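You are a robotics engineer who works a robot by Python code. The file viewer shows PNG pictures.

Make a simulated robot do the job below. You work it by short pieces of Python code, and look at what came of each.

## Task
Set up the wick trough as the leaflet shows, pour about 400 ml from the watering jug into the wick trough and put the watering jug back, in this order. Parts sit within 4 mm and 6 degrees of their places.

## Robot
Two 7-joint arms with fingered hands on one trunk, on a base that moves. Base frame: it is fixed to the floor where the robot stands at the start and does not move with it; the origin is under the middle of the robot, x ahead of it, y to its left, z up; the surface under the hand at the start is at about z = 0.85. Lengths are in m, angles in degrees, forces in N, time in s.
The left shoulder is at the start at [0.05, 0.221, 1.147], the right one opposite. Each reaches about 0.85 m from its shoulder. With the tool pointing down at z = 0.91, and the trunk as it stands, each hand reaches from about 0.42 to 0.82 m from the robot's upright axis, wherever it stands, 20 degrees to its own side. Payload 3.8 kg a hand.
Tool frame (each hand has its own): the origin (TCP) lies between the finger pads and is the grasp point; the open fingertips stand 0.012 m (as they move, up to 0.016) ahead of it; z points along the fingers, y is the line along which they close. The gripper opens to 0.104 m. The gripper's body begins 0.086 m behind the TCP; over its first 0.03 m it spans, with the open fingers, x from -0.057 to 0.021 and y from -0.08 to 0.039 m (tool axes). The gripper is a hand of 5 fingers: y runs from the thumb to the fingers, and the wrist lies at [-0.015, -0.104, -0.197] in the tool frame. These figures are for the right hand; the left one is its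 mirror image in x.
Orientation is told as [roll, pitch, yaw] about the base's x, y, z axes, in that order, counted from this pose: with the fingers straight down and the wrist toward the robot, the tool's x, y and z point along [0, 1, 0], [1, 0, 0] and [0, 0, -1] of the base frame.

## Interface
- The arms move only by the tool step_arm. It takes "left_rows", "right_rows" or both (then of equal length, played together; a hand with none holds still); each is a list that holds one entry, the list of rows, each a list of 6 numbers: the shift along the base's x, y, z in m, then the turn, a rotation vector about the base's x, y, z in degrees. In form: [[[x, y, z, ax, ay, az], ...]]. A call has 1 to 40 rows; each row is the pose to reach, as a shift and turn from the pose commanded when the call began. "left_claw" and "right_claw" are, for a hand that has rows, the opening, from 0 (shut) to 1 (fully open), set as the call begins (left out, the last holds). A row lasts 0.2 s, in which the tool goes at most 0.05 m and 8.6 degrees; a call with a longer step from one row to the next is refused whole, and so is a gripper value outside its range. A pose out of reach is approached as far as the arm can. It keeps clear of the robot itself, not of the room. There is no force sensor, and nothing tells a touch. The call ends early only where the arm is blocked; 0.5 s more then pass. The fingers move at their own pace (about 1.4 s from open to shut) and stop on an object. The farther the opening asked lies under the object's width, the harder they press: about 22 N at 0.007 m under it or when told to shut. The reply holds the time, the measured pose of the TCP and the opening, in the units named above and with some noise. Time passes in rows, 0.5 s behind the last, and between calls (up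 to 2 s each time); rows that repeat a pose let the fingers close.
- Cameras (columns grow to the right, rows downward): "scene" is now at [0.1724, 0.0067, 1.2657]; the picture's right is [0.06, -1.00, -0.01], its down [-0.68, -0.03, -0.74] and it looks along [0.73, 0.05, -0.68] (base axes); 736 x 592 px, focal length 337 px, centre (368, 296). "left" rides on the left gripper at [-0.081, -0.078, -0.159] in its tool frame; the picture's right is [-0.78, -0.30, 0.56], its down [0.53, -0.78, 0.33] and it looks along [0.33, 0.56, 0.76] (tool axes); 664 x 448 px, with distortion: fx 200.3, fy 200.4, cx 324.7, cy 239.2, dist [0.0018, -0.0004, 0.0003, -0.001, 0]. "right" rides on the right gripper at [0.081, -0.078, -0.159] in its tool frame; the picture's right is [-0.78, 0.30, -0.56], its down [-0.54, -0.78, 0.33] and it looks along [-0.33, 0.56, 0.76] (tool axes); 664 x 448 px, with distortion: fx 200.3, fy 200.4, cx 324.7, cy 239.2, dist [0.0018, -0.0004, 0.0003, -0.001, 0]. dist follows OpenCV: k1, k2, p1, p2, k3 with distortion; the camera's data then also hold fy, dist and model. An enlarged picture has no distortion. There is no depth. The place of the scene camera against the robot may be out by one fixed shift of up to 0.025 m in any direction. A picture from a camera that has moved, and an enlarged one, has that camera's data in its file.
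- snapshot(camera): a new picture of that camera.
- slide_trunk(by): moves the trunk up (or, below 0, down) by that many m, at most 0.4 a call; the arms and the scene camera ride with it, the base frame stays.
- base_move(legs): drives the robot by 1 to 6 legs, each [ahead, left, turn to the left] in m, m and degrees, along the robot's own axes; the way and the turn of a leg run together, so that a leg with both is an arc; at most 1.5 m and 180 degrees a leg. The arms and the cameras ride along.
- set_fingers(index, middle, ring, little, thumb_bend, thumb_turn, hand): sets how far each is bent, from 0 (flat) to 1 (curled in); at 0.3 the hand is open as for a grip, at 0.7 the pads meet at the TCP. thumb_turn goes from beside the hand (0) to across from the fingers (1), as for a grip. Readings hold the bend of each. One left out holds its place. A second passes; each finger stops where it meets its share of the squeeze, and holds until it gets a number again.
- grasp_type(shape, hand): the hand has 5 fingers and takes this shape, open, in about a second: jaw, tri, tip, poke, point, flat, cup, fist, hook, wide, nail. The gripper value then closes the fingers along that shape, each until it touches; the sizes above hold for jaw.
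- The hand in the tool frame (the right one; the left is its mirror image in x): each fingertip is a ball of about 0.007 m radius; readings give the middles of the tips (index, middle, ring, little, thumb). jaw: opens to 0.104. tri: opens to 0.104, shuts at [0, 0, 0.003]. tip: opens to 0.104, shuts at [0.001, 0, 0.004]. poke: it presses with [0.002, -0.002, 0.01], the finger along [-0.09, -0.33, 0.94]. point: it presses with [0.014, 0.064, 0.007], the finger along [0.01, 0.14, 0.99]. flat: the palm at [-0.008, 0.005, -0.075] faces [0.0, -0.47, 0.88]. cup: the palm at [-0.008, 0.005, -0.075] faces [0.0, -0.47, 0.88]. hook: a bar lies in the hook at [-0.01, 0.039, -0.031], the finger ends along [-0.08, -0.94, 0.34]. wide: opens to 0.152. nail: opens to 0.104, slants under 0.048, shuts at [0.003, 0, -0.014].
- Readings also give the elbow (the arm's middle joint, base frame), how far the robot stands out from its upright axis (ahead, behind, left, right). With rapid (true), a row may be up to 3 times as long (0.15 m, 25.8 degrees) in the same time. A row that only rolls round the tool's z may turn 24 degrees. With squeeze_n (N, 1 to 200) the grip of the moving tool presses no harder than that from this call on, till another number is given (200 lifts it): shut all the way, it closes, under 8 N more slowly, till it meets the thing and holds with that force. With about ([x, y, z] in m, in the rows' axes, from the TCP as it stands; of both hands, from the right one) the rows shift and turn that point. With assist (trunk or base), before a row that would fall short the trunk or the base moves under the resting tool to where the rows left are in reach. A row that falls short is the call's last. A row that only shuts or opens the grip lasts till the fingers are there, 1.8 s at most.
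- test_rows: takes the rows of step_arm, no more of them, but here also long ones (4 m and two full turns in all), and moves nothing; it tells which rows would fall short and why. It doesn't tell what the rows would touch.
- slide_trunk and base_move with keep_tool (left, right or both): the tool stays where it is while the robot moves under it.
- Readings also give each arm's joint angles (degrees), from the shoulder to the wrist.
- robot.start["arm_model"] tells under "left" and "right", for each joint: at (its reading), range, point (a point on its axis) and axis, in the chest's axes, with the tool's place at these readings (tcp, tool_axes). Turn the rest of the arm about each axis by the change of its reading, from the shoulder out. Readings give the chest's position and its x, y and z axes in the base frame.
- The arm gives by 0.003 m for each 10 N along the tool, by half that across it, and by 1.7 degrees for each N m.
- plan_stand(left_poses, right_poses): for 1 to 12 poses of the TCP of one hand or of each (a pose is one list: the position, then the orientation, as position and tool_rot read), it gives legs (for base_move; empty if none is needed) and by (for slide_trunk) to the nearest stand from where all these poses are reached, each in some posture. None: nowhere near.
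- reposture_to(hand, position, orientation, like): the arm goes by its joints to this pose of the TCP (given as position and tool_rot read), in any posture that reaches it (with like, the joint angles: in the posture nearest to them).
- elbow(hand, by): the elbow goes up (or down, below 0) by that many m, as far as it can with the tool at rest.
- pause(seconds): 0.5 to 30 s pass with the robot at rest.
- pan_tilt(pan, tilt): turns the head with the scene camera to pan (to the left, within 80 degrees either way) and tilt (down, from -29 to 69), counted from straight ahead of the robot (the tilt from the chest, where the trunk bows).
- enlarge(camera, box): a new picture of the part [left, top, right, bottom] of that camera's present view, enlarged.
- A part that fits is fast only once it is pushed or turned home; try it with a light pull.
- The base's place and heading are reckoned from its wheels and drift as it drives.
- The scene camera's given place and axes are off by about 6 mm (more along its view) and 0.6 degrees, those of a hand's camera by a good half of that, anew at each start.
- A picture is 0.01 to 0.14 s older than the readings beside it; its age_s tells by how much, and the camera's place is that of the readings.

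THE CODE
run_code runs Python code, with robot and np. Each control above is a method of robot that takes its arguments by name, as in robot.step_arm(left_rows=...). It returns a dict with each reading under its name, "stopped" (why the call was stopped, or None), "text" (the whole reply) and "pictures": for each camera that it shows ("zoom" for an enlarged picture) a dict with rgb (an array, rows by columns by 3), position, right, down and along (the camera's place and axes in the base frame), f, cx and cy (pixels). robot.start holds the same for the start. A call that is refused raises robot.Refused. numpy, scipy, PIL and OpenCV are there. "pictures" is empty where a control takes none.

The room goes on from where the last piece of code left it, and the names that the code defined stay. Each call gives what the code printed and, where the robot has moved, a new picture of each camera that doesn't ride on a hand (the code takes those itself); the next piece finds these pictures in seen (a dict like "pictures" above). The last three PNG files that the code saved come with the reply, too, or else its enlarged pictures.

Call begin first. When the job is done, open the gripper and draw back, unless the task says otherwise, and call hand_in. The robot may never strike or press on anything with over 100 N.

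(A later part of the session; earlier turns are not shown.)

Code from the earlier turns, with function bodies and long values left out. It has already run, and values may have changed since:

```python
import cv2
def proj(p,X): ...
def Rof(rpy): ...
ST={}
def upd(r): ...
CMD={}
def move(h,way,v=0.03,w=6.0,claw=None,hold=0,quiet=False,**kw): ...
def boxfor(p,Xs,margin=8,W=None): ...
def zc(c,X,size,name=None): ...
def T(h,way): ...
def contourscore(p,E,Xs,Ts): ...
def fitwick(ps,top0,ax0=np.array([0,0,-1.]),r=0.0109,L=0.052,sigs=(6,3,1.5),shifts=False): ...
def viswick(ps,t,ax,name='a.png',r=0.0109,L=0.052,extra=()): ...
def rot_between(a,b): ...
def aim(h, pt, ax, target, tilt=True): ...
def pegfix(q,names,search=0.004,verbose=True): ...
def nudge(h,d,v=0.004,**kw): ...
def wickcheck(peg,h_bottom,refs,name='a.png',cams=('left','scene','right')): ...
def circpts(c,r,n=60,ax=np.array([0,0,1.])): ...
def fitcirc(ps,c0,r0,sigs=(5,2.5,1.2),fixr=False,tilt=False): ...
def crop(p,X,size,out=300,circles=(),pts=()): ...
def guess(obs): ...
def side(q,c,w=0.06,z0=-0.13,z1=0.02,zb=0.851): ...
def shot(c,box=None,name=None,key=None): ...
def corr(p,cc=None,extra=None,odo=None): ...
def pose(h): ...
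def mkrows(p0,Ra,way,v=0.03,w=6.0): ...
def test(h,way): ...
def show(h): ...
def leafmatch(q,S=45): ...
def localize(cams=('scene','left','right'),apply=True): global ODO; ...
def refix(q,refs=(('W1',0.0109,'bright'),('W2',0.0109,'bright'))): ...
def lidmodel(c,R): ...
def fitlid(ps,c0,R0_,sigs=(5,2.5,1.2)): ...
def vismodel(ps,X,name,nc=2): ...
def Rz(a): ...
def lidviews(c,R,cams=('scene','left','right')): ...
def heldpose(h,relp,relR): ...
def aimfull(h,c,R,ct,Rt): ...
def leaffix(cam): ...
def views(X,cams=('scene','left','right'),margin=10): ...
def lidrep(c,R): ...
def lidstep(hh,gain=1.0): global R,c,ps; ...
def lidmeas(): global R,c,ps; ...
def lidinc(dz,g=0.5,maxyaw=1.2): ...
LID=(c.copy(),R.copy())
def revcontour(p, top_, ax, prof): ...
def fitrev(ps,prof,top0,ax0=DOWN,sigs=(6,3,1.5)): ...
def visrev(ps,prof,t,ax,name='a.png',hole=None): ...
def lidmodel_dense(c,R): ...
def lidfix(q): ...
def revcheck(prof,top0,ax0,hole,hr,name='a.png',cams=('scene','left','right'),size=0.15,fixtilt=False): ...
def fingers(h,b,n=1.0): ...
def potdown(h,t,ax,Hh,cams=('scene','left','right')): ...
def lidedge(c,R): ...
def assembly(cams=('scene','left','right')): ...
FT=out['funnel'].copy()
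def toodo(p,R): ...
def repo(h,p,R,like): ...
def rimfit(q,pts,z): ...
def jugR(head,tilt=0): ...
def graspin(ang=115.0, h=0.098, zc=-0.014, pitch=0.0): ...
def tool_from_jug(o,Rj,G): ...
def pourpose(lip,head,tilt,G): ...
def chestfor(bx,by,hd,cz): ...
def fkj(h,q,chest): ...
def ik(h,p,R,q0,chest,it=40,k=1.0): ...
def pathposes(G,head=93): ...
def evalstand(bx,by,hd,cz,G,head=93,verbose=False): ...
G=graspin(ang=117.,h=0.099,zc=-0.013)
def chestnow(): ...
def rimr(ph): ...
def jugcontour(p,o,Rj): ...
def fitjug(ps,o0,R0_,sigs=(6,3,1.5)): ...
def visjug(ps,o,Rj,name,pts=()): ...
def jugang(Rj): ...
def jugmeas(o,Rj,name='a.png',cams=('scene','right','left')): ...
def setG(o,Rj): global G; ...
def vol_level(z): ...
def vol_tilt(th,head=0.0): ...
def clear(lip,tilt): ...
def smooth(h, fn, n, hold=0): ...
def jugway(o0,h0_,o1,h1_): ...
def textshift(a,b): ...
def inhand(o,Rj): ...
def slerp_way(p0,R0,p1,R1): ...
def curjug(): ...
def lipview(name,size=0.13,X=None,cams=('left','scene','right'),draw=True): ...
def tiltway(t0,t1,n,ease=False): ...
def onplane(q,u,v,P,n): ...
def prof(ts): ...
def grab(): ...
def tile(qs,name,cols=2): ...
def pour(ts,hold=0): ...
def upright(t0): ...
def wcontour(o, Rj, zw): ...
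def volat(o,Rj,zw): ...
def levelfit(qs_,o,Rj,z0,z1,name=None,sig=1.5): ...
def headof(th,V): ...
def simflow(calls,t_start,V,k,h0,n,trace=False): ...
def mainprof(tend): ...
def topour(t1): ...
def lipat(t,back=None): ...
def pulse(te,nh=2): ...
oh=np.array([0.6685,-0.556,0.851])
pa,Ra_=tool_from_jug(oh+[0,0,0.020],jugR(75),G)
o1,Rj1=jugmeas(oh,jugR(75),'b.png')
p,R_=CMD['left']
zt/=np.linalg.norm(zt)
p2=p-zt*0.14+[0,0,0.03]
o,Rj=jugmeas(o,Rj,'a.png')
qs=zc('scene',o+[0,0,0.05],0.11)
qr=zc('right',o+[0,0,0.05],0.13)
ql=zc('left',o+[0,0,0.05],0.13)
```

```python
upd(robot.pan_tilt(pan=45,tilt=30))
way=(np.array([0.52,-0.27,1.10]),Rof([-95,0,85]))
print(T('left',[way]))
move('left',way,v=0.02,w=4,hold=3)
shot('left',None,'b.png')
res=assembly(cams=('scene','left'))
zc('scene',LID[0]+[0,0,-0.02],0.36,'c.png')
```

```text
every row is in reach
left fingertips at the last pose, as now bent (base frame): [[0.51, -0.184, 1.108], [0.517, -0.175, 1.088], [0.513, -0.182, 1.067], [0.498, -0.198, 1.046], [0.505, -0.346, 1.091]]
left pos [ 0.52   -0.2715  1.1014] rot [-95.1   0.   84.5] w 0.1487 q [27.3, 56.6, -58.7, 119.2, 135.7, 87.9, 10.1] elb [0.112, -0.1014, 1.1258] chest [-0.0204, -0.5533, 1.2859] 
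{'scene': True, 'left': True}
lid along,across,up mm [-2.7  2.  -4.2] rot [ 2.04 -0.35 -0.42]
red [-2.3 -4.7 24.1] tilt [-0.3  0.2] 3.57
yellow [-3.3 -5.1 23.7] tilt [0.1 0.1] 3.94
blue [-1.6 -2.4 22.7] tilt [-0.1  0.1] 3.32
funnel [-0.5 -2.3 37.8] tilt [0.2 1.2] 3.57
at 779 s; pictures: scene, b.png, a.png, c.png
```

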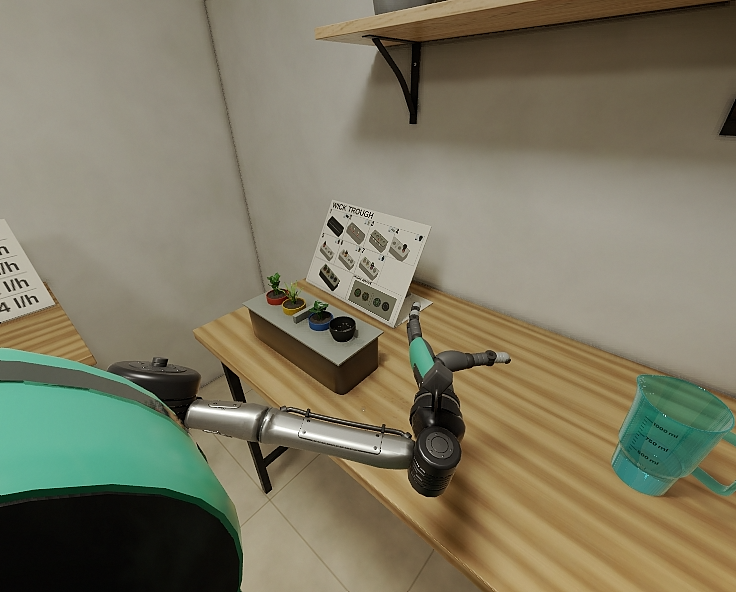

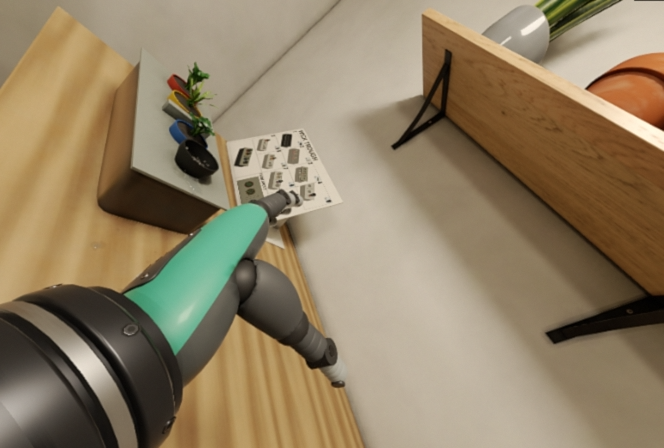

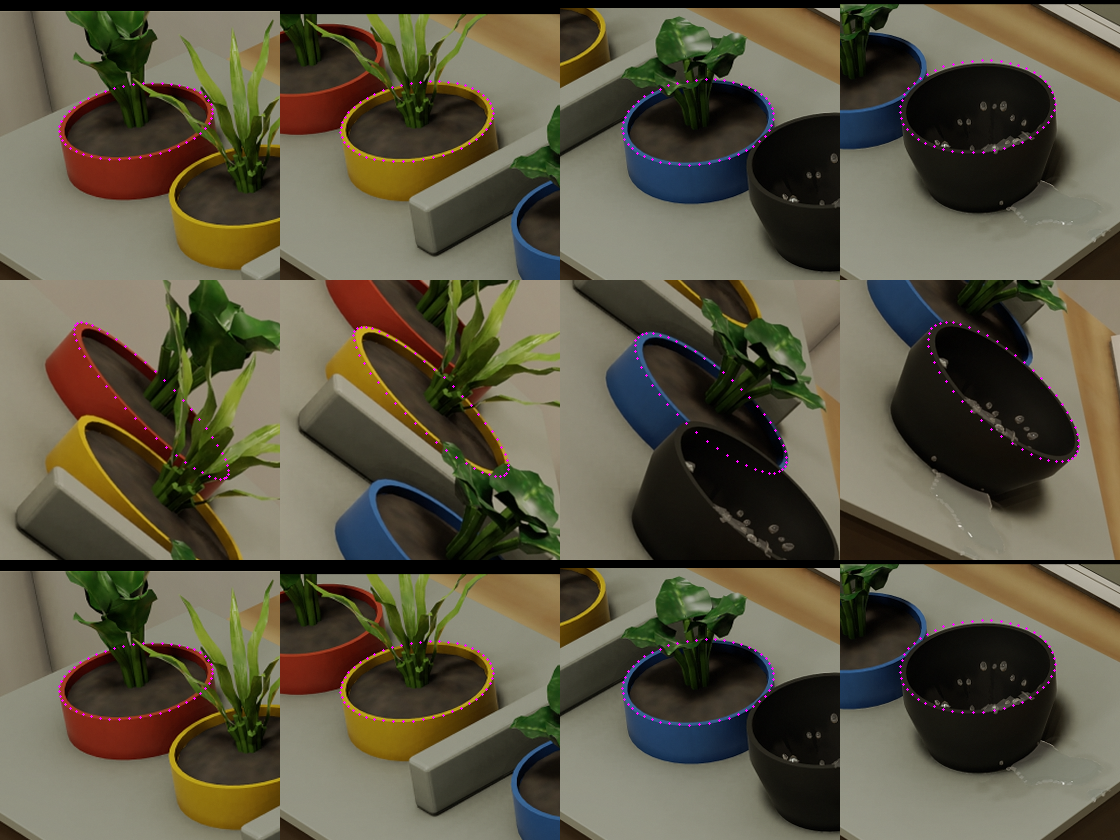

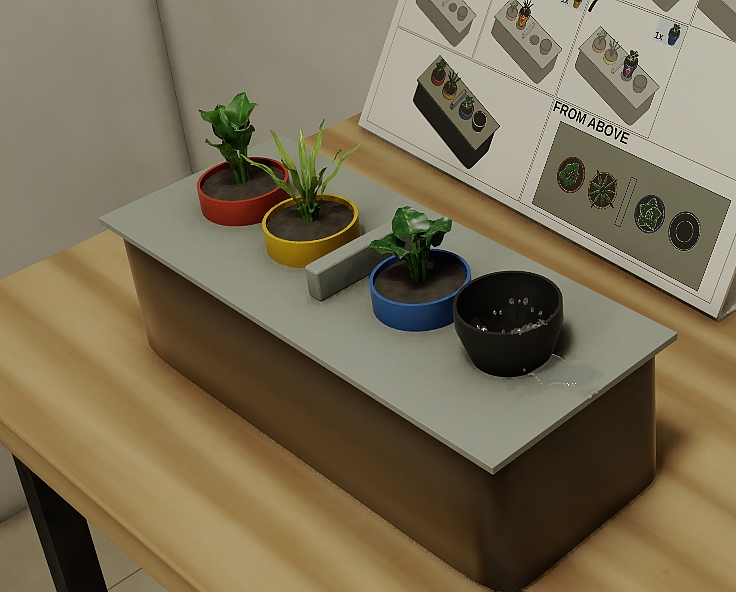

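```python
w1=(np.array([0.52,-0.25,1.20]),Rof([-70,0,75])); w2=(np.array([0.53,-0.04,1.20]),Rof([0,0,20]))
print(T('left',[w1,w2]))
w3=(np.array([0.53,-0.02,1.20]),Rof([0,0,40]))
print(T('left',[w1,w3]))
```

```text
left hand would fall short: row 2 (row 2: the arm would meet the robot's body; short by 0.196 m and 81.0 degrees; another posture of the arm reaches the last pose; with assist the robot looks for a place from which the rows are in reach)
left fingertips at the last pose, as now bent (base frame): [[0.614, -0.02, 1.215], [0.616, 0.003, 1.21], [0.602, 0.02, 1.215], [0.579, 0.032, 1.231], [0.456, -0.058, 1.206]]
left hand would fall short: row 2 (row 2: the arm would meet the robot's body; short by 0.202 m and 68.0 degrees; another posture of the arm reaches the last pose; with assist the robot looks for a place from which the rows are in reach)
left fingertips at the last pose, as now bent (base frame): [[0.602, 0.028, 1.215], [0.596, 0.05, 1.21], [0.578, 0.061, 1.215], [0.552, 0.065, 1.231], [0.467, -0.062, 1.206]]
at 779 s; pictures: scene
```

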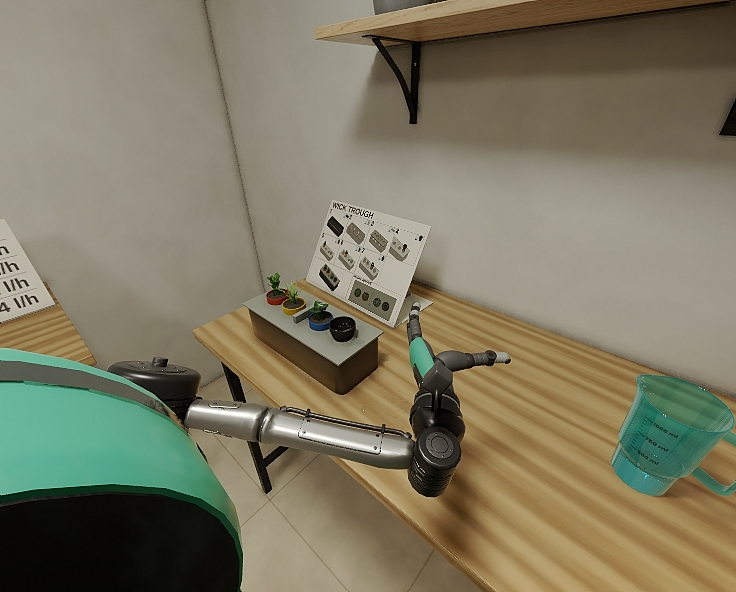

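```python
w1=(np.array([0.52,-0.25,1.22]),Rof([-85,0,85]))
for pos,rot in [([0.55,0.02,1.22],[-70,20,80]),([0.55,0.05,1.22],[-75,30,80]),([0.55,0.0,1.22],[-60,10,90]),([0.55,0.05,1.22],[-85,30,75])]:
    R_=Rof(rot); pc=np.array(pos)+R_@np.array([-0.081,-0.078,-0.159])
    rt,dn,al=[R_@np.array(v) for v in ([-0.78,-0.30,0.56],[0.53,-0.78,0.33],[0.33,0.56,0.76])]
    uv=[np.round([324.7+200*((X-pc)@rt)/((X-pc)@al),239+200*((X-pc)@dn)/((X-pc)@al)]) for X in [FT,LID[0]+LID[1]@[-0.185,0,0],LID[0]+LID[1]@[0.185,0,0],np.array([0.73,0.24,0.98])]]
    print(pos,rot,'cam',pc,'wrist',np.array(pos)+R_@[0.015,-0.104,-0.197],uv,T('left',[w1,(np.array(pos),R_)])[:110])
```

```text
[0.55, 0.02, 1.22] [-70, 20, 80] cam [0.4252 0.0129 1.3693] wrist [ 0.3488 -0.0253  1.3056] [array([213., 316.]), array([183., 159.]), array([214., 353.]), array([303., 199.])] left hand would fall short: row 2 (row 2: the arm would meet the robot's body; short by 0.187 m and 18.0 degre
[0.55, 0.05, 1.22] [-75, 30, 80] cam [0.418  0.0653 1.3624] wrist [0.3463 0.013  1.3036] [array([203., 308.]), array([185., 132.]), array([201., 342.]), array([308., 191.])] left hand would fall short: row 2 (row 2: the arm would meet the robot's body; short by 0.22 m and 23.0 degree
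[0.55, 0.0, 1.22] [-60, 10, 90] cam [ 0.4528 -0.0508  1.3809] wrist [ 0.3719 -0.0876  1.3223] [array([236., 322.]), array([223., 192.]), array([237., 362.]), array([325., 219.])] every row is in reach
left fingertips at the last pose, as now bent (base frame): [[0.541, 0.089, 1.221], [0.5
[0.55, 0.05, 1.22] [-85, 30, 75] cam [0.3986 0.0696 1.3409] wrist [0.3362 0.0152 1.2739] [array([178., 309.]), array([160., 112.]), array([172., 346.]), array([291., 188.])] left hand would fall short: row 2 (row 2: joint 5 at its end (1 is at the shoulder); short by 0.224 m and 24.0
at 779 s; pictures: scene
```

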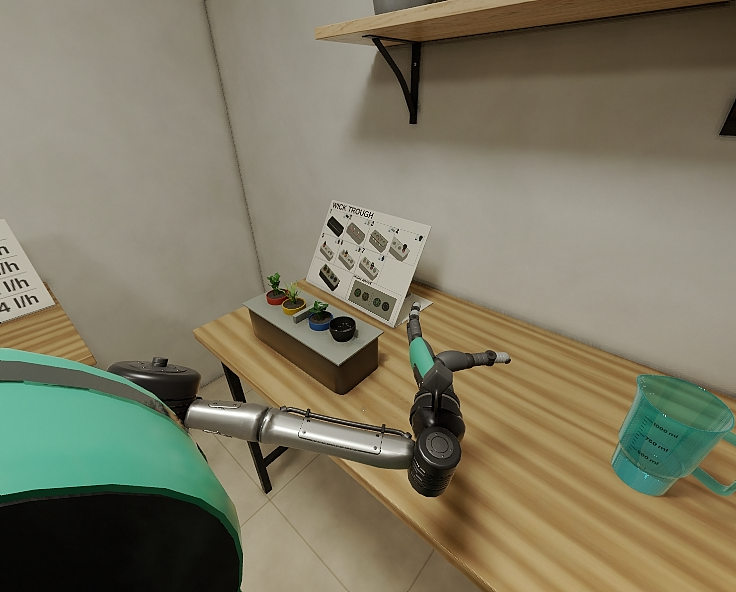

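```python
move('left',(np.array([0.52,-0.22,1.10]),Rof([-95,15,70])),v=0.02,w=4,hold=3)
EXs={cam:leaffix(cam) for cam in ['scene','left']}
def zz(cam,X,size):
    f=corr(shot(cam),None,EXs[cam]); b=boxfor(f,np.array([X+np.array([a,b_,c_])*size/2 for a in(-1,1) for b_ in(-1,1) for c_ in(-.5,.5)]),margin=0)
    return None if b is None else corr(shot(cam,b),None,EXs[cam])
ims=[]
for cam in ['scene','left']:
  for u in (-0.11,0.11):
    q=zz(cam,LID[0]+LID[1]@np.array([u,0,0]),0.16); im=np.asarray(q['rgb']).astype(np.uint8).copy()
    P=[lidedge(*LID)[0]]
    a=np.linspace(0,2*np.pi,28,endpoint=False)
    for uu,hh,rr in [(-0.1248,0.0185,0.0293),(-0.052,0.0185,0.0293),(0.052,0.0185,0.0293),(0.1248,0.034,0.03)]:
        P.append(LID[0]+LID[1]@[uu,0,hh]+rr*np.c_[np.cos(a),np.sin(a),0*a])
    for x_,y_ in proj(q,np.vstack(P)):
        if abs(x_)<3000 and abs(y_)<3000: cv2.circle(im,(int(round(x_)),int(round(y_))),1,(255,0,255),-1)
    ims.append({'rgb':im})
tile(ims,'b.png')
res=assembly(cams=('scene','left'))
```

```text
left pos [ 0.5195 -0.2197  1.1002] rot [-94.9  15.3  69.8] w 0.1487 q [23.8, 78.4, -54.0, 124.3, 148.8, 63.1, 33.2] elb [0.0668, -0.0502, 1.2144] chest [-0.0203, -0.5534, 1.2861] 
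{'scene': True, 'left': True}
lid along,across,up mm [-2.4  1.2 -3.5] rot [ 1.85 -0.16 -0.2 ]
red [-0.  -2.2 21.4] tilt [-0.1  0.3] 2.43
yellow [-0.5 -1.1 20.7] tilt [ 0.2 -1.1] 3.35
blue [-0.5 -1.1 21.5] tilt [-0.1  0.3] 3.75
funnel [ 0.3 -1.6 36.5] tilt [ 0.7 -0.2] 3.05
at 781 s; pictures: scene, b.png, a.png
```

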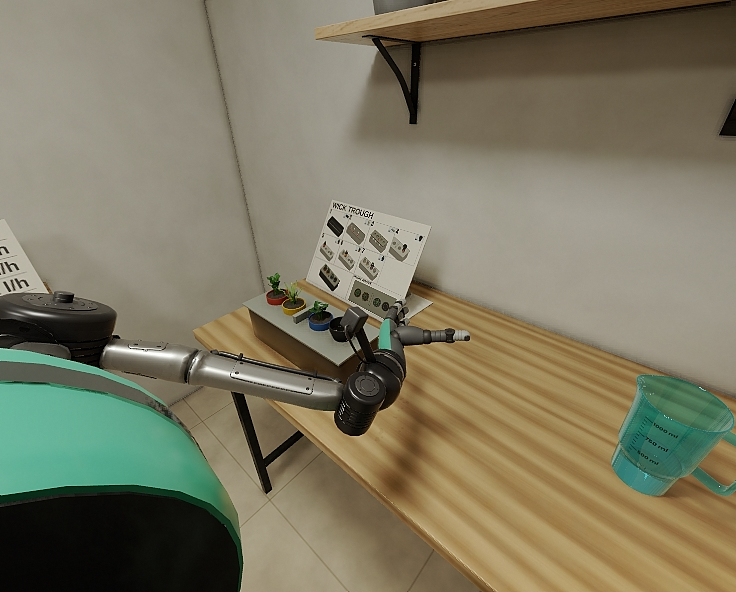

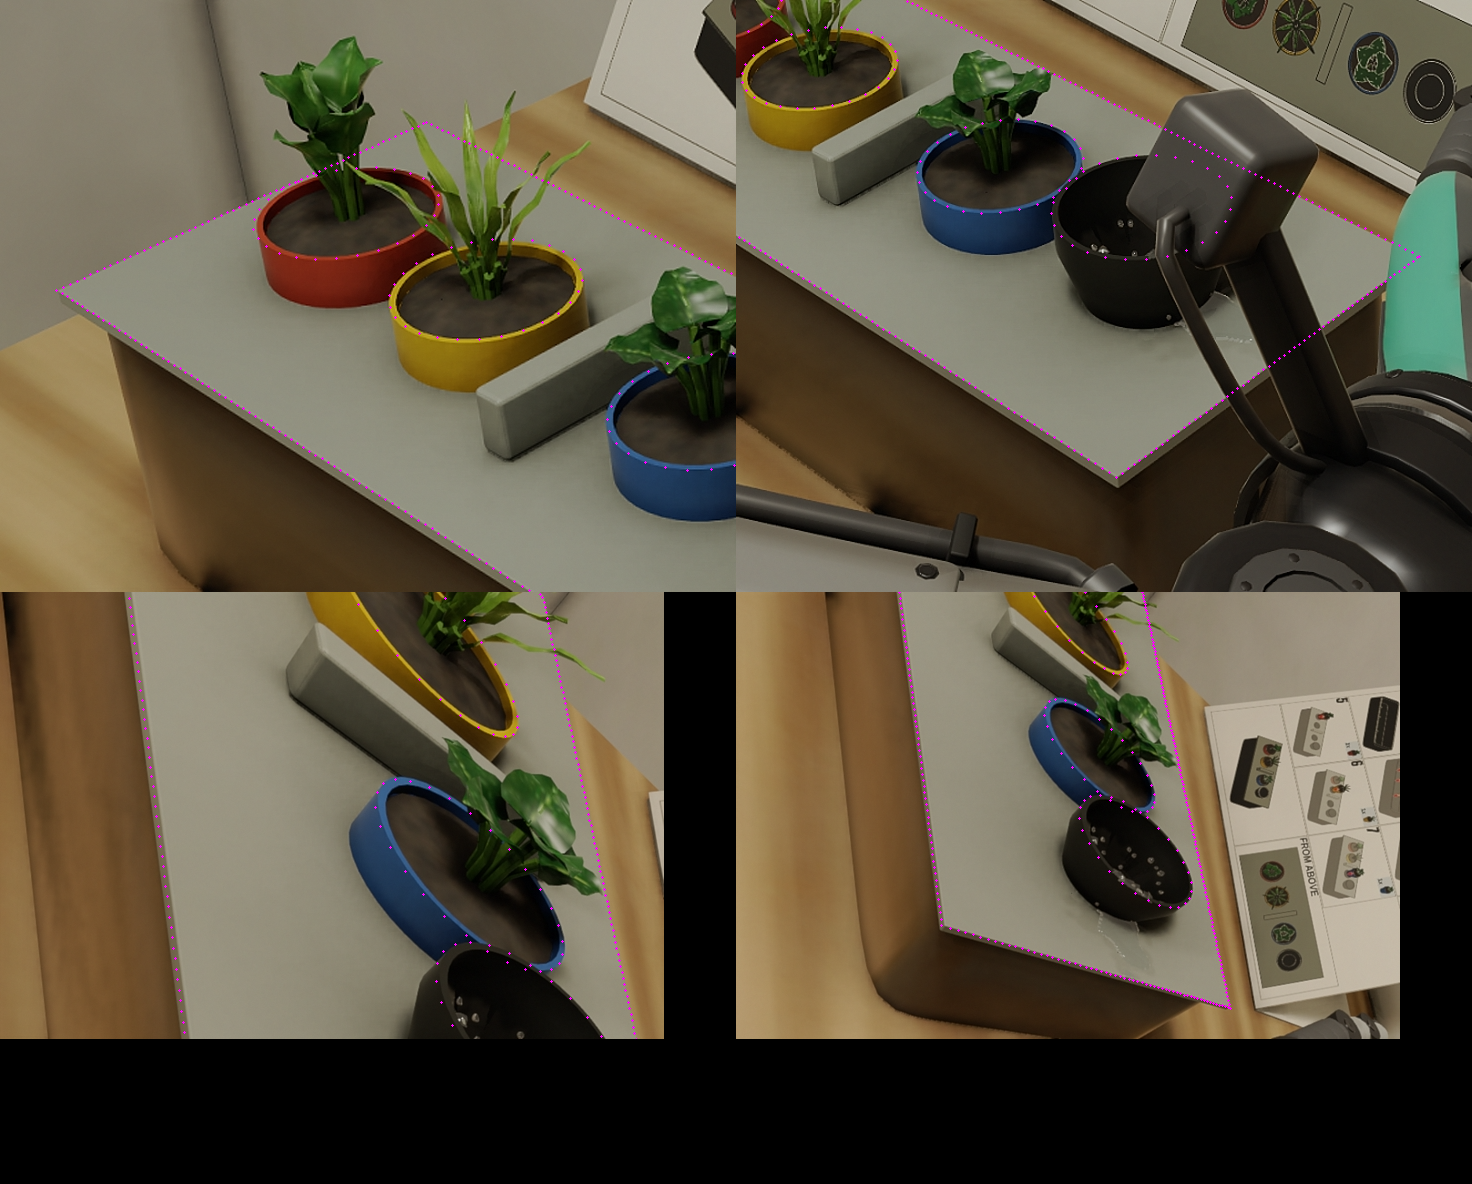

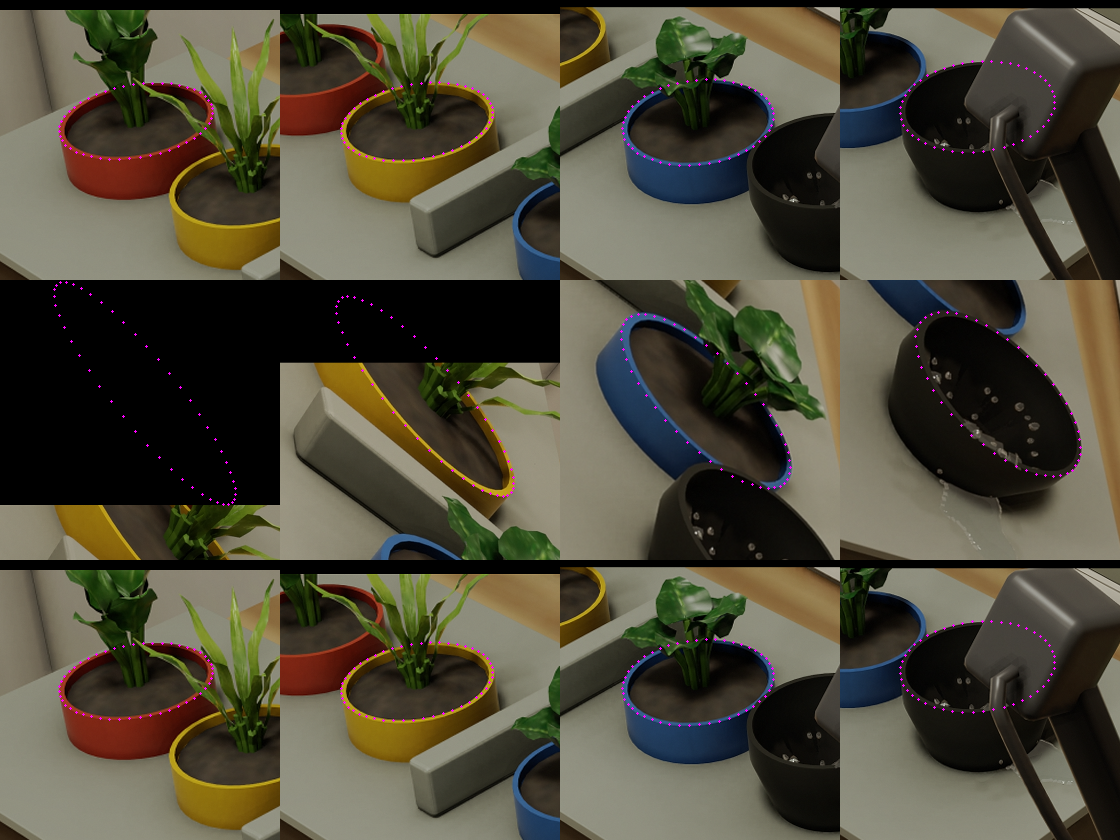

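```python
wl=(np.array([0.50,-0.33,1.14]),Rof([-92,0,62])); wr=(np.array([0.54,-0.84,1.22]),Rof([0,0,30]))
tl_,tr_=T('left',[wl]),T('right',[wr]); print(tl_[:80]); print(tr_[:80])
if tl_.startswith('every'): move('left',wl,v=0.02,w=4)
if tr_.startswith('every'): move('right',wr,v=0.02,w=4)
upd(robot.pause(seconds=3))
zc('scene',LID[0]+[0,-0.04,-0.04],0.42,'a.png')
upd(robot.pan_tilt(pan=25,tilt=34))
o,Rj=jugmeas(o,Rj,'b.png',cams=('scene','right'))
```

```text
every row is in reach
left fingertips at the last pose, as now bent (base frame)
every row is in reach
right fingertips at the last pose, as now bent (base frame
left pos [ 0.5004 -0.3303  1.1403] rot [-91.9   0.1  62.2] w 0.1487 q [26.6, 69.6, -56.0, 132.8, 141.9, 68.6, 9.8] elb [0.0901, -0.067, 1.1803] chest [-0.0204, -0.5535, 1.2861] 
right pos [ 0.5421 -0.8399  1.2203] rot [-0.3  0.  30. ] w 0.0804 q [84.2, 61.3, -58.1, 91.4, 87.7, -78.4, -1.7] elb [0.1803, -1.0169, 1.277] chest [-0.0202, -0.5534, 1.2839] 
jug foot [ 0.6711 -0.5553  0.851 ] head,tilt,side [75.61 -0.11  0.22] lip [ 0.6869 -0.4963  1.0291] 4.0
at 788 s; pictures: scene, a.png, b.png
```

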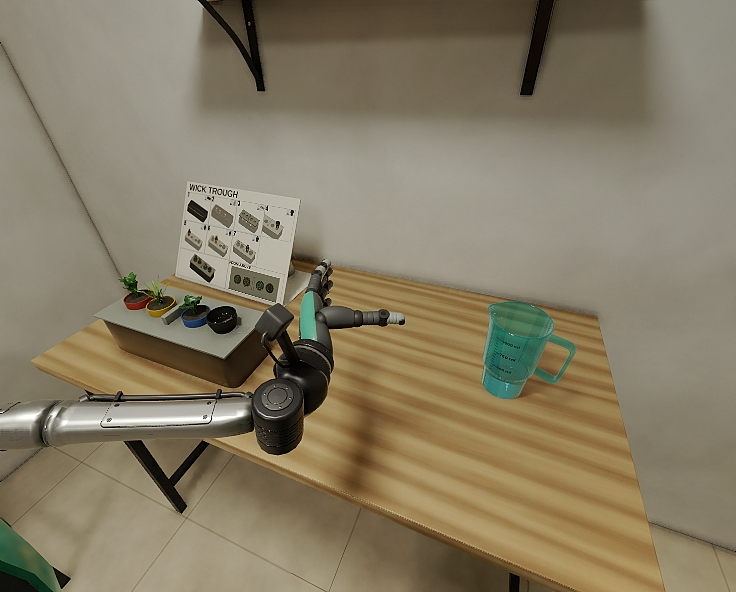

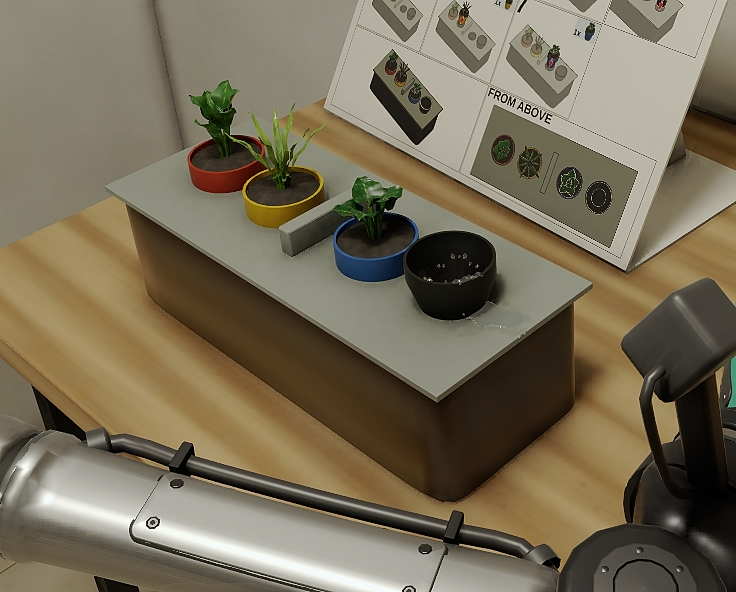

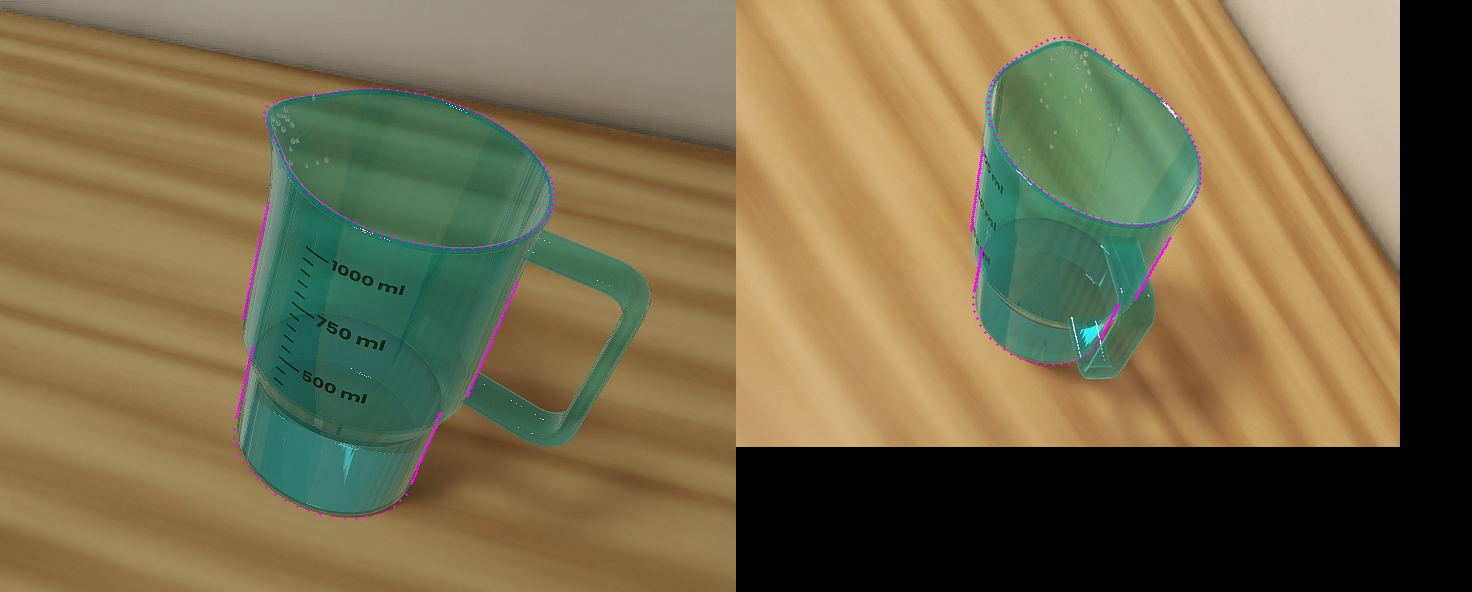

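Request:
hand_in()

```text
Handed in.
```

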